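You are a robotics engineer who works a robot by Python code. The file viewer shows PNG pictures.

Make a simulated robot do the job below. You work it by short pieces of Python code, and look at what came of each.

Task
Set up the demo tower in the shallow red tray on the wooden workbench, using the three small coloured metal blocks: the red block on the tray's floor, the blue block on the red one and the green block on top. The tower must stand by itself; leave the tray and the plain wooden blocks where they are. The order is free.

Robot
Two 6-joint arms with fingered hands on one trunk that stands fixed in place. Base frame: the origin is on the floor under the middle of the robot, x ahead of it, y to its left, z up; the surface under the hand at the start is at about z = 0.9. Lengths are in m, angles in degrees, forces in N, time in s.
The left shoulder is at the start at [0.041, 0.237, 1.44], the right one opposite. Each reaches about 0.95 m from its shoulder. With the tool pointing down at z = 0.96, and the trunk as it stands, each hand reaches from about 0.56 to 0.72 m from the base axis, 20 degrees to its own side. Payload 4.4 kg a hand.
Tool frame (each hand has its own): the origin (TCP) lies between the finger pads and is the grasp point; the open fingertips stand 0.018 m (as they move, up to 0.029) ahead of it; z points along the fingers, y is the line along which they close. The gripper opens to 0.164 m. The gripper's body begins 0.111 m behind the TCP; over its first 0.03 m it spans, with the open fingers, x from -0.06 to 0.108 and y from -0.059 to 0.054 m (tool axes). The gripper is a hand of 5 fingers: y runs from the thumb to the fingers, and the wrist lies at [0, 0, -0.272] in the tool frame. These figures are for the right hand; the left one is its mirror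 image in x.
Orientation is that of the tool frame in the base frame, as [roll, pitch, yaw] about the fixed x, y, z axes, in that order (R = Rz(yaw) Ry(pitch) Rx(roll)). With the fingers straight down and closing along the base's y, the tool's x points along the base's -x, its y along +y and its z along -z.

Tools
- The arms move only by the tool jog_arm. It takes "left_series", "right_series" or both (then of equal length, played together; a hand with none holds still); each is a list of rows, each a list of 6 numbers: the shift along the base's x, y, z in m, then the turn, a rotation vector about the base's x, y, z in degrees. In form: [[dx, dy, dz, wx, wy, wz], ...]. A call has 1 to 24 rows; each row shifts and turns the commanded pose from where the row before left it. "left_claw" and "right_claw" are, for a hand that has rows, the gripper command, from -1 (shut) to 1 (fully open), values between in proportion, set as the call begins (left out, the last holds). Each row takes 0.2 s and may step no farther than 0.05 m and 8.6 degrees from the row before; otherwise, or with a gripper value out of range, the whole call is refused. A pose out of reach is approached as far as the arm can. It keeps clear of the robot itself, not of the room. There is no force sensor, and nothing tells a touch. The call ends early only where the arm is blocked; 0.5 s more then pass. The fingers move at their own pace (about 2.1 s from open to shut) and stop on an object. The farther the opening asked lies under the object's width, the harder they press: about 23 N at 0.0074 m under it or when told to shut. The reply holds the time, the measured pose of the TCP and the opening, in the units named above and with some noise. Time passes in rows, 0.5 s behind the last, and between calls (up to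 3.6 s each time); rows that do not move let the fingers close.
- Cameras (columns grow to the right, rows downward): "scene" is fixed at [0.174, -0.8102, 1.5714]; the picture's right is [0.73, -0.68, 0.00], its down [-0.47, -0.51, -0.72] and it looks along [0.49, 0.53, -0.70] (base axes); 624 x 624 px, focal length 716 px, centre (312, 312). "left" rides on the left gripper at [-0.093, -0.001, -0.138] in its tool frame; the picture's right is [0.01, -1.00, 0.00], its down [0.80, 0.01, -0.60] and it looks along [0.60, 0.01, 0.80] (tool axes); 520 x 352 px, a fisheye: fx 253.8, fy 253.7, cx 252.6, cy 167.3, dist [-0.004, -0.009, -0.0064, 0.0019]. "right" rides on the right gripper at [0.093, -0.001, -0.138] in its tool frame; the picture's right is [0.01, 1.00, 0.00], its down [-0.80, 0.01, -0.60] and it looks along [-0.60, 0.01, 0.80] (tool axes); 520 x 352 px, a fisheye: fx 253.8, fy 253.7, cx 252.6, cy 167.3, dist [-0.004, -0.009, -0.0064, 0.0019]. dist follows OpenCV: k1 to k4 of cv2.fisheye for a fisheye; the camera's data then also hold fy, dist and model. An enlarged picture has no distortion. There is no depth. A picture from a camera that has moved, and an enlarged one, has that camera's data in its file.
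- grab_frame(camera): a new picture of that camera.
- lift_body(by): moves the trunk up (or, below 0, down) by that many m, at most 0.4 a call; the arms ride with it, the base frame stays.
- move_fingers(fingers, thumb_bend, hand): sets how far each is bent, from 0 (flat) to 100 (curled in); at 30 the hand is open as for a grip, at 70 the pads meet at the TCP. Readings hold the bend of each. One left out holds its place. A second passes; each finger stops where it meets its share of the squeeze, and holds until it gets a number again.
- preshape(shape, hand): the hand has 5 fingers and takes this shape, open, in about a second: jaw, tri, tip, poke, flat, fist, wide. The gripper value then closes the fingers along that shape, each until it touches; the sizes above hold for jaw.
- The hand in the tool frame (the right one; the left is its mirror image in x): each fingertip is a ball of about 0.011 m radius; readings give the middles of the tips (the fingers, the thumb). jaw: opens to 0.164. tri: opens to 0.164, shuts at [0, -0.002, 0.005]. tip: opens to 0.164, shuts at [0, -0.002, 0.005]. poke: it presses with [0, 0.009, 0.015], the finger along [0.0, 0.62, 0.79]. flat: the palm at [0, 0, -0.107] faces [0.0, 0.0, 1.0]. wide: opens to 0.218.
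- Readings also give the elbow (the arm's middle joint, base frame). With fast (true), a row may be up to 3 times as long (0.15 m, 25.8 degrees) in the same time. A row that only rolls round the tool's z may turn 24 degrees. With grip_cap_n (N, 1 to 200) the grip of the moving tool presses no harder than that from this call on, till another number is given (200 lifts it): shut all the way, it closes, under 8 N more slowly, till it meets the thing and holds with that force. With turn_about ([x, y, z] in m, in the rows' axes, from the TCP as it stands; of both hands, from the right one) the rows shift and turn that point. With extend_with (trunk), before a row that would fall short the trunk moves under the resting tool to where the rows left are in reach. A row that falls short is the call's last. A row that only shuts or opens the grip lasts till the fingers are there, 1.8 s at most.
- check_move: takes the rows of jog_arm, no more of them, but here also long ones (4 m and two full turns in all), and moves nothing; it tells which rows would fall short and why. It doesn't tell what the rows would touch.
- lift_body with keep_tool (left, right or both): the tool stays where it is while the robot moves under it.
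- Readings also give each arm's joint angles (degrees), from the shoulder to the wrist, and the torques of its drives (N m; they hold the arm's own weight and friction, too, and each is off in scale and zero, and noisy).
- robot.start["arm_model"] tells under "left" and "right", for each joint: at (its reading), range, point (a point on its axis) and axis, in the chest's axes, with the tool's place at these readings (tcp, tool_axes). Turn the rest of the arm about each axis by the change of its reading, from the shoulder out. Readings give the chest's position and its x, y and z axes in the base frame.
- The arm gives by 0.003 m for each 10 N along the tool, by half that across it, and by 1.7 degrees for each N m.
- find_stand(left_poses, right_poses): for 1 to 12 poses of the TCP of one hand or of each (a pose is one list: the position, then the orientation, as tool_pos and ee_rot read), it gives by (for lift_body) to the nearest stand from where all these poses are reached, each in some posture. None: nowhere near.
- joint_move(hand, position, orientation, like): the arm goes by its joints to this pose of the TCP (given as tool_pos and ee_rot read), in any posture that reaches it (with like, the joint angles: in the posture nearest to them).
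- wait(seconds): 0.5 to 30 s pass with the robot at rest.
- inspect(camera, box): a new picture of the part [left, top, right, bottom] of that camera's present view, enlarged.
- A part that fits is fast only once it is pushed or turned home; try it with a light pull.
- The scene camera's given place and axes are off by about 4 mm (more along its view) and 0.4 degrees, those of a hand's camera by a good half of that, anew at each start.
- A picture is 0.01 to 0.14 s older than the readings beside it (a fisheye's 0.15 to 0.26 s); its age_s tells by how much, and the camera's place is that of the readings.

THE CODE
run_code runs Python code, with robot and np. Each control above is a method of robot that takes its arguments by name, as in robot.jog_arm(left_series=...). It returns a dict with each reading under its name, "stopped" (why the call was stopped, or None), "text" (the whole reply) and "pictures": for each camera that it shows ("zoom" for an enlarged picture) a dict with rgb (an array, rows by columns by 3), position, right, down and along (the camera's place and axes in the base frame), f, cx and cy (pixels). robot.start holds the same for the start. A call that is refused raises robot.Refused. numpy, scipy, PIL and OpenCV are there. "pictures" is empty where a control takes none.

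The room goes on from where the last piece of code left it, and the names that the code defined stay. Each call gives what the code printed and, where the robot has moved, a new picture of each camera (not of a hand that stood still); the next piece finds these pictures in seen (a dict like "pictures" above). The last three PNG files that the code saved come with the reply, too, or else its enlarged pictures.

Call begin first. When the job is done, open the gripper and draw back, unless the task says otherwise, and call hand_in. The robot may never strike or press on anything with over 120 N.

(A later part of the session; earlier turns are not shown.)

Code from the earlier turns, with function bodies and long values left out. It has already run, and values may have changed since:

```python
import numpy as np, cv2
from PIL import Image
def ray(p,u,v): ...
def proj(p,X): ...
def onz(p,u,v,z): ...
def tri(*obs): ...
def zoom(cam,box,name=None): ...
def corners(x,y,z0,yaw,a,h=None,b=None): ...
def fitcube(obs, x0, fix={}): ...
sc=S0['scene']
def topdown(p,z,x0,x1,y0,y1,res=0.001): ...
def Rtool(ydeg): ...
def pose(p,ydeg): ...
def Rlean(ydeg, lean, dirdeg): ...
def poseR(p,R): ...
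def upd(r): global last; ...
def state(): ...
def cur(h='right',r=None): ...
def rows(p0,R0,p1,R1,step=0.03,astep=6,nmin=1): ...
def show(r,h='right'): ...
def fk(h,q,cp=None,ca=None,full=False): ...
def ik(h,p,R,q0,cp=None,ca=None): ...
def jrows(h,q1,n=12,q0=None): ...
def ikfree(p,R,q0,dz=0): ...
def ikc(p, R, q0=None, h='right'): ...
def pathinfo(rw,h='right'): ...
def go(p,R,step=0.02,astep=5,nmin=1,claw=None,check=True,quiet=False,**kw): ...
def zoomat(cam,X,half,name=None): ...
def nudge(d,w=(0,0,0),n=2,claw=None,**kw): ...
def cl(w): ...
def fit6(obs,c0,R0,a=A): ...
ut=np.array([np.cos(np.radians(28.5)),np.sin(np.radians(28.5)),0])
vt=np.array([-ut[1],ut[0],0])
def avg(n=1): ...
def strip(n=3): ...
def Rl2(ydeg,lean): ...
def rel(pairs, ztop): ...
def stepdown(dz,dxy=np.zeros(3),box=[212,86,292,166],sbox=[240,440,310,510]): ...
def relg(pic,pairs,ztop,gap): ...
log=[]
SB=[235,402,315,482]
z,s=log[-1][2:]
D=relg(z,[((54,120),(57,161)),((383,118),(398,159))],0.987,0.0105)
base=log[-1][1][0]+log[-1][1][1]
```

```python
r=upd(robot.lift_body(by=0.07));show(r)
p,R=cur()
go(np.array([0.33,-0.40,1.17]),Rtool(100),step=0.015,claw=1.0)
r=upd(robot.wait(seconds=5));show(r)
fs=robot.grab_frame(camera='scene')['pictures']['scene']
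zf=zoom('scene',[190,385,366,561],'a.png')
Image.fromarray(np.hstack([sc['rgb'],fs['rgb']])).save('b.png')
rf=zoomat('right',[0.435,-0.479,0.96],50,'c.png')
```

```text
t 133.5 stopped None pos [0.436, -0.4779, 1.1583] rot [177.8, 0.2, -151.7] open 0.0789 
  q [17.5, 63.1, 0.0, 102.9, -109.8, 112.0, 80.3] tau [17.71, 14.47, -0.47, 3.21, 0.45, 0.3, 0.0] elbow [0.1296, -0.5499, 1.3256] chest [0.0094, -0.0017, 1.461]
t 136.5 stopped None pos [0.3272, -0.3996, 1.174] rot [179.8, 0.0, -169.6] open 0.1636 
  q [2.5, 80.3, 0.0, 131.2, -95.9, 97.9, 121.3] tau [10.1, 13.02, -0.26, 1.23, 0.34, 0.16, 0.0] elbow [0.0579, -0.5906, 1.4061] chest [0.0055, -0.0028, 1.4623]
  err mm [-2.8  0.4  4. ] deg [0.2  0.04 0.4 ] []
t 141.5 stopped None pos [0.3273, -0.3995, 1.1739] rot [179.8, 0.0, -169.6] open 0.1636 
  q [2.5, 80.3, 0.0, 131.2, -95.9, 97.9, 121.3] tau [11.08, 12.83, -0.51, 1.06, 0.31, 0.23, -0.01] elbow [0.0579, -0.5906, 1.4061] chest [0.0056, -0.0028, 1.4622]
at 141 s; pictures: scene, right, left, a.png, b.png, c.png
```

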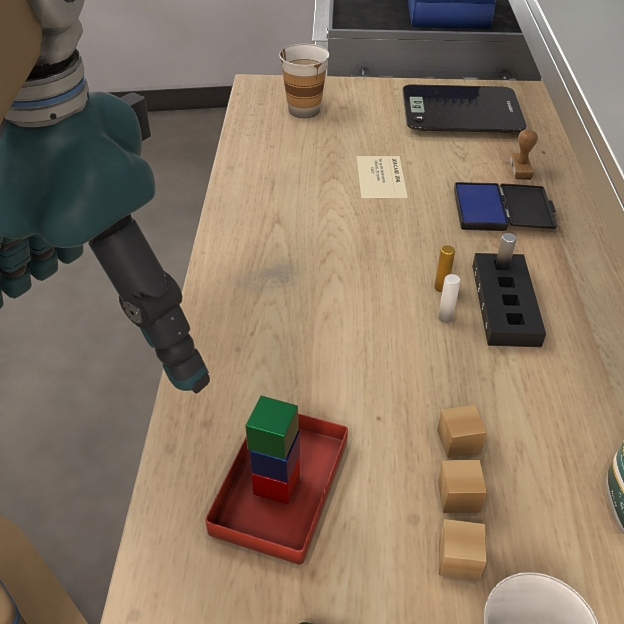

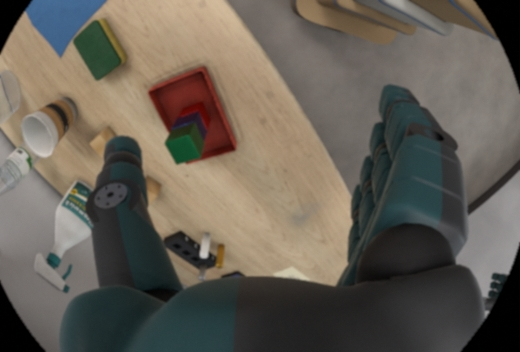

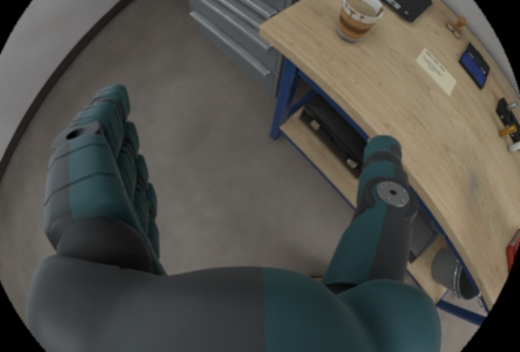

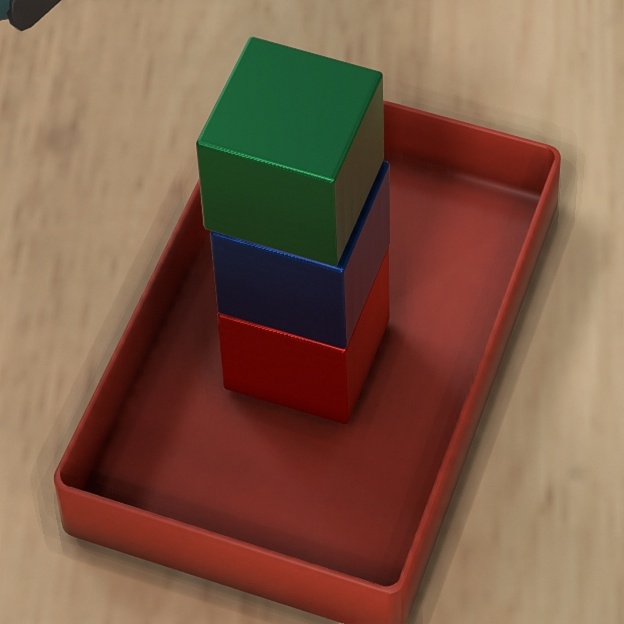

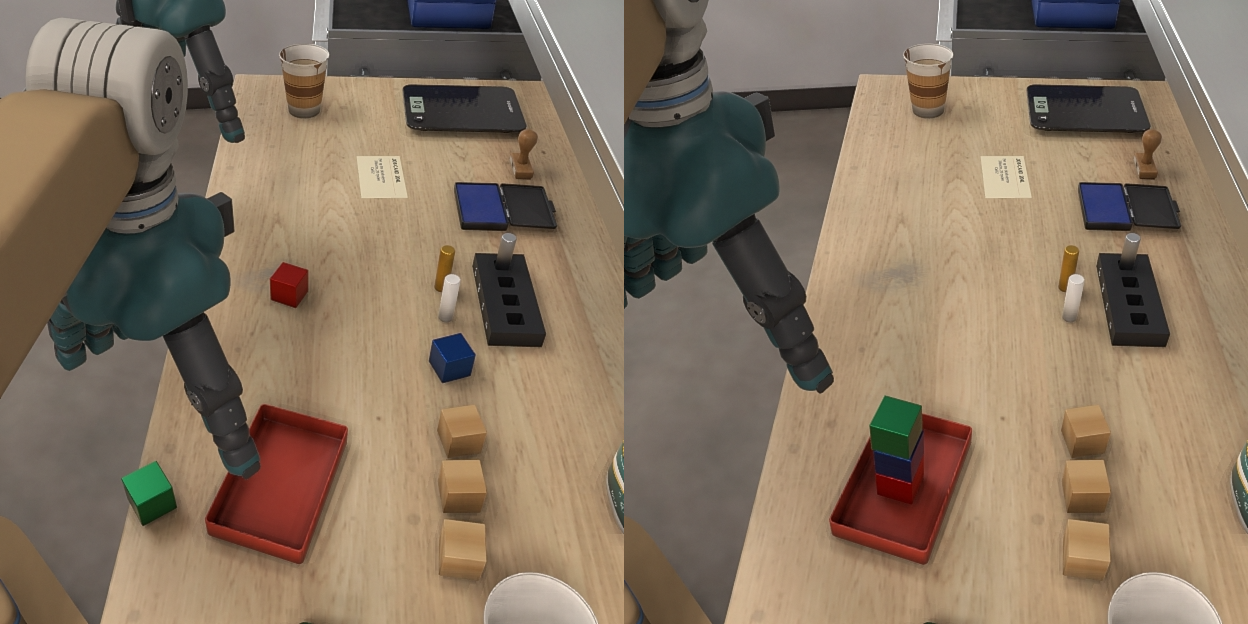

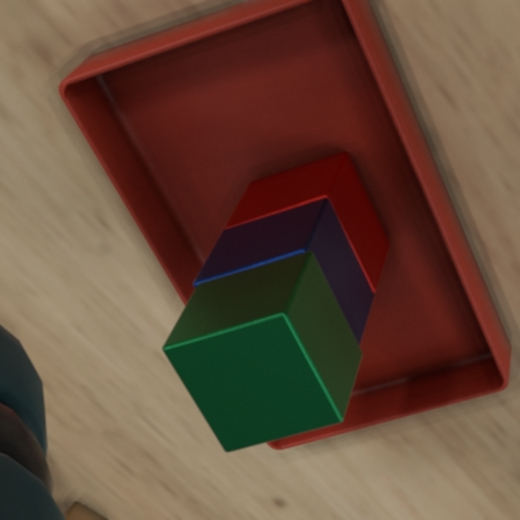

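Request:
hand_in()

```text
Handed in.
```

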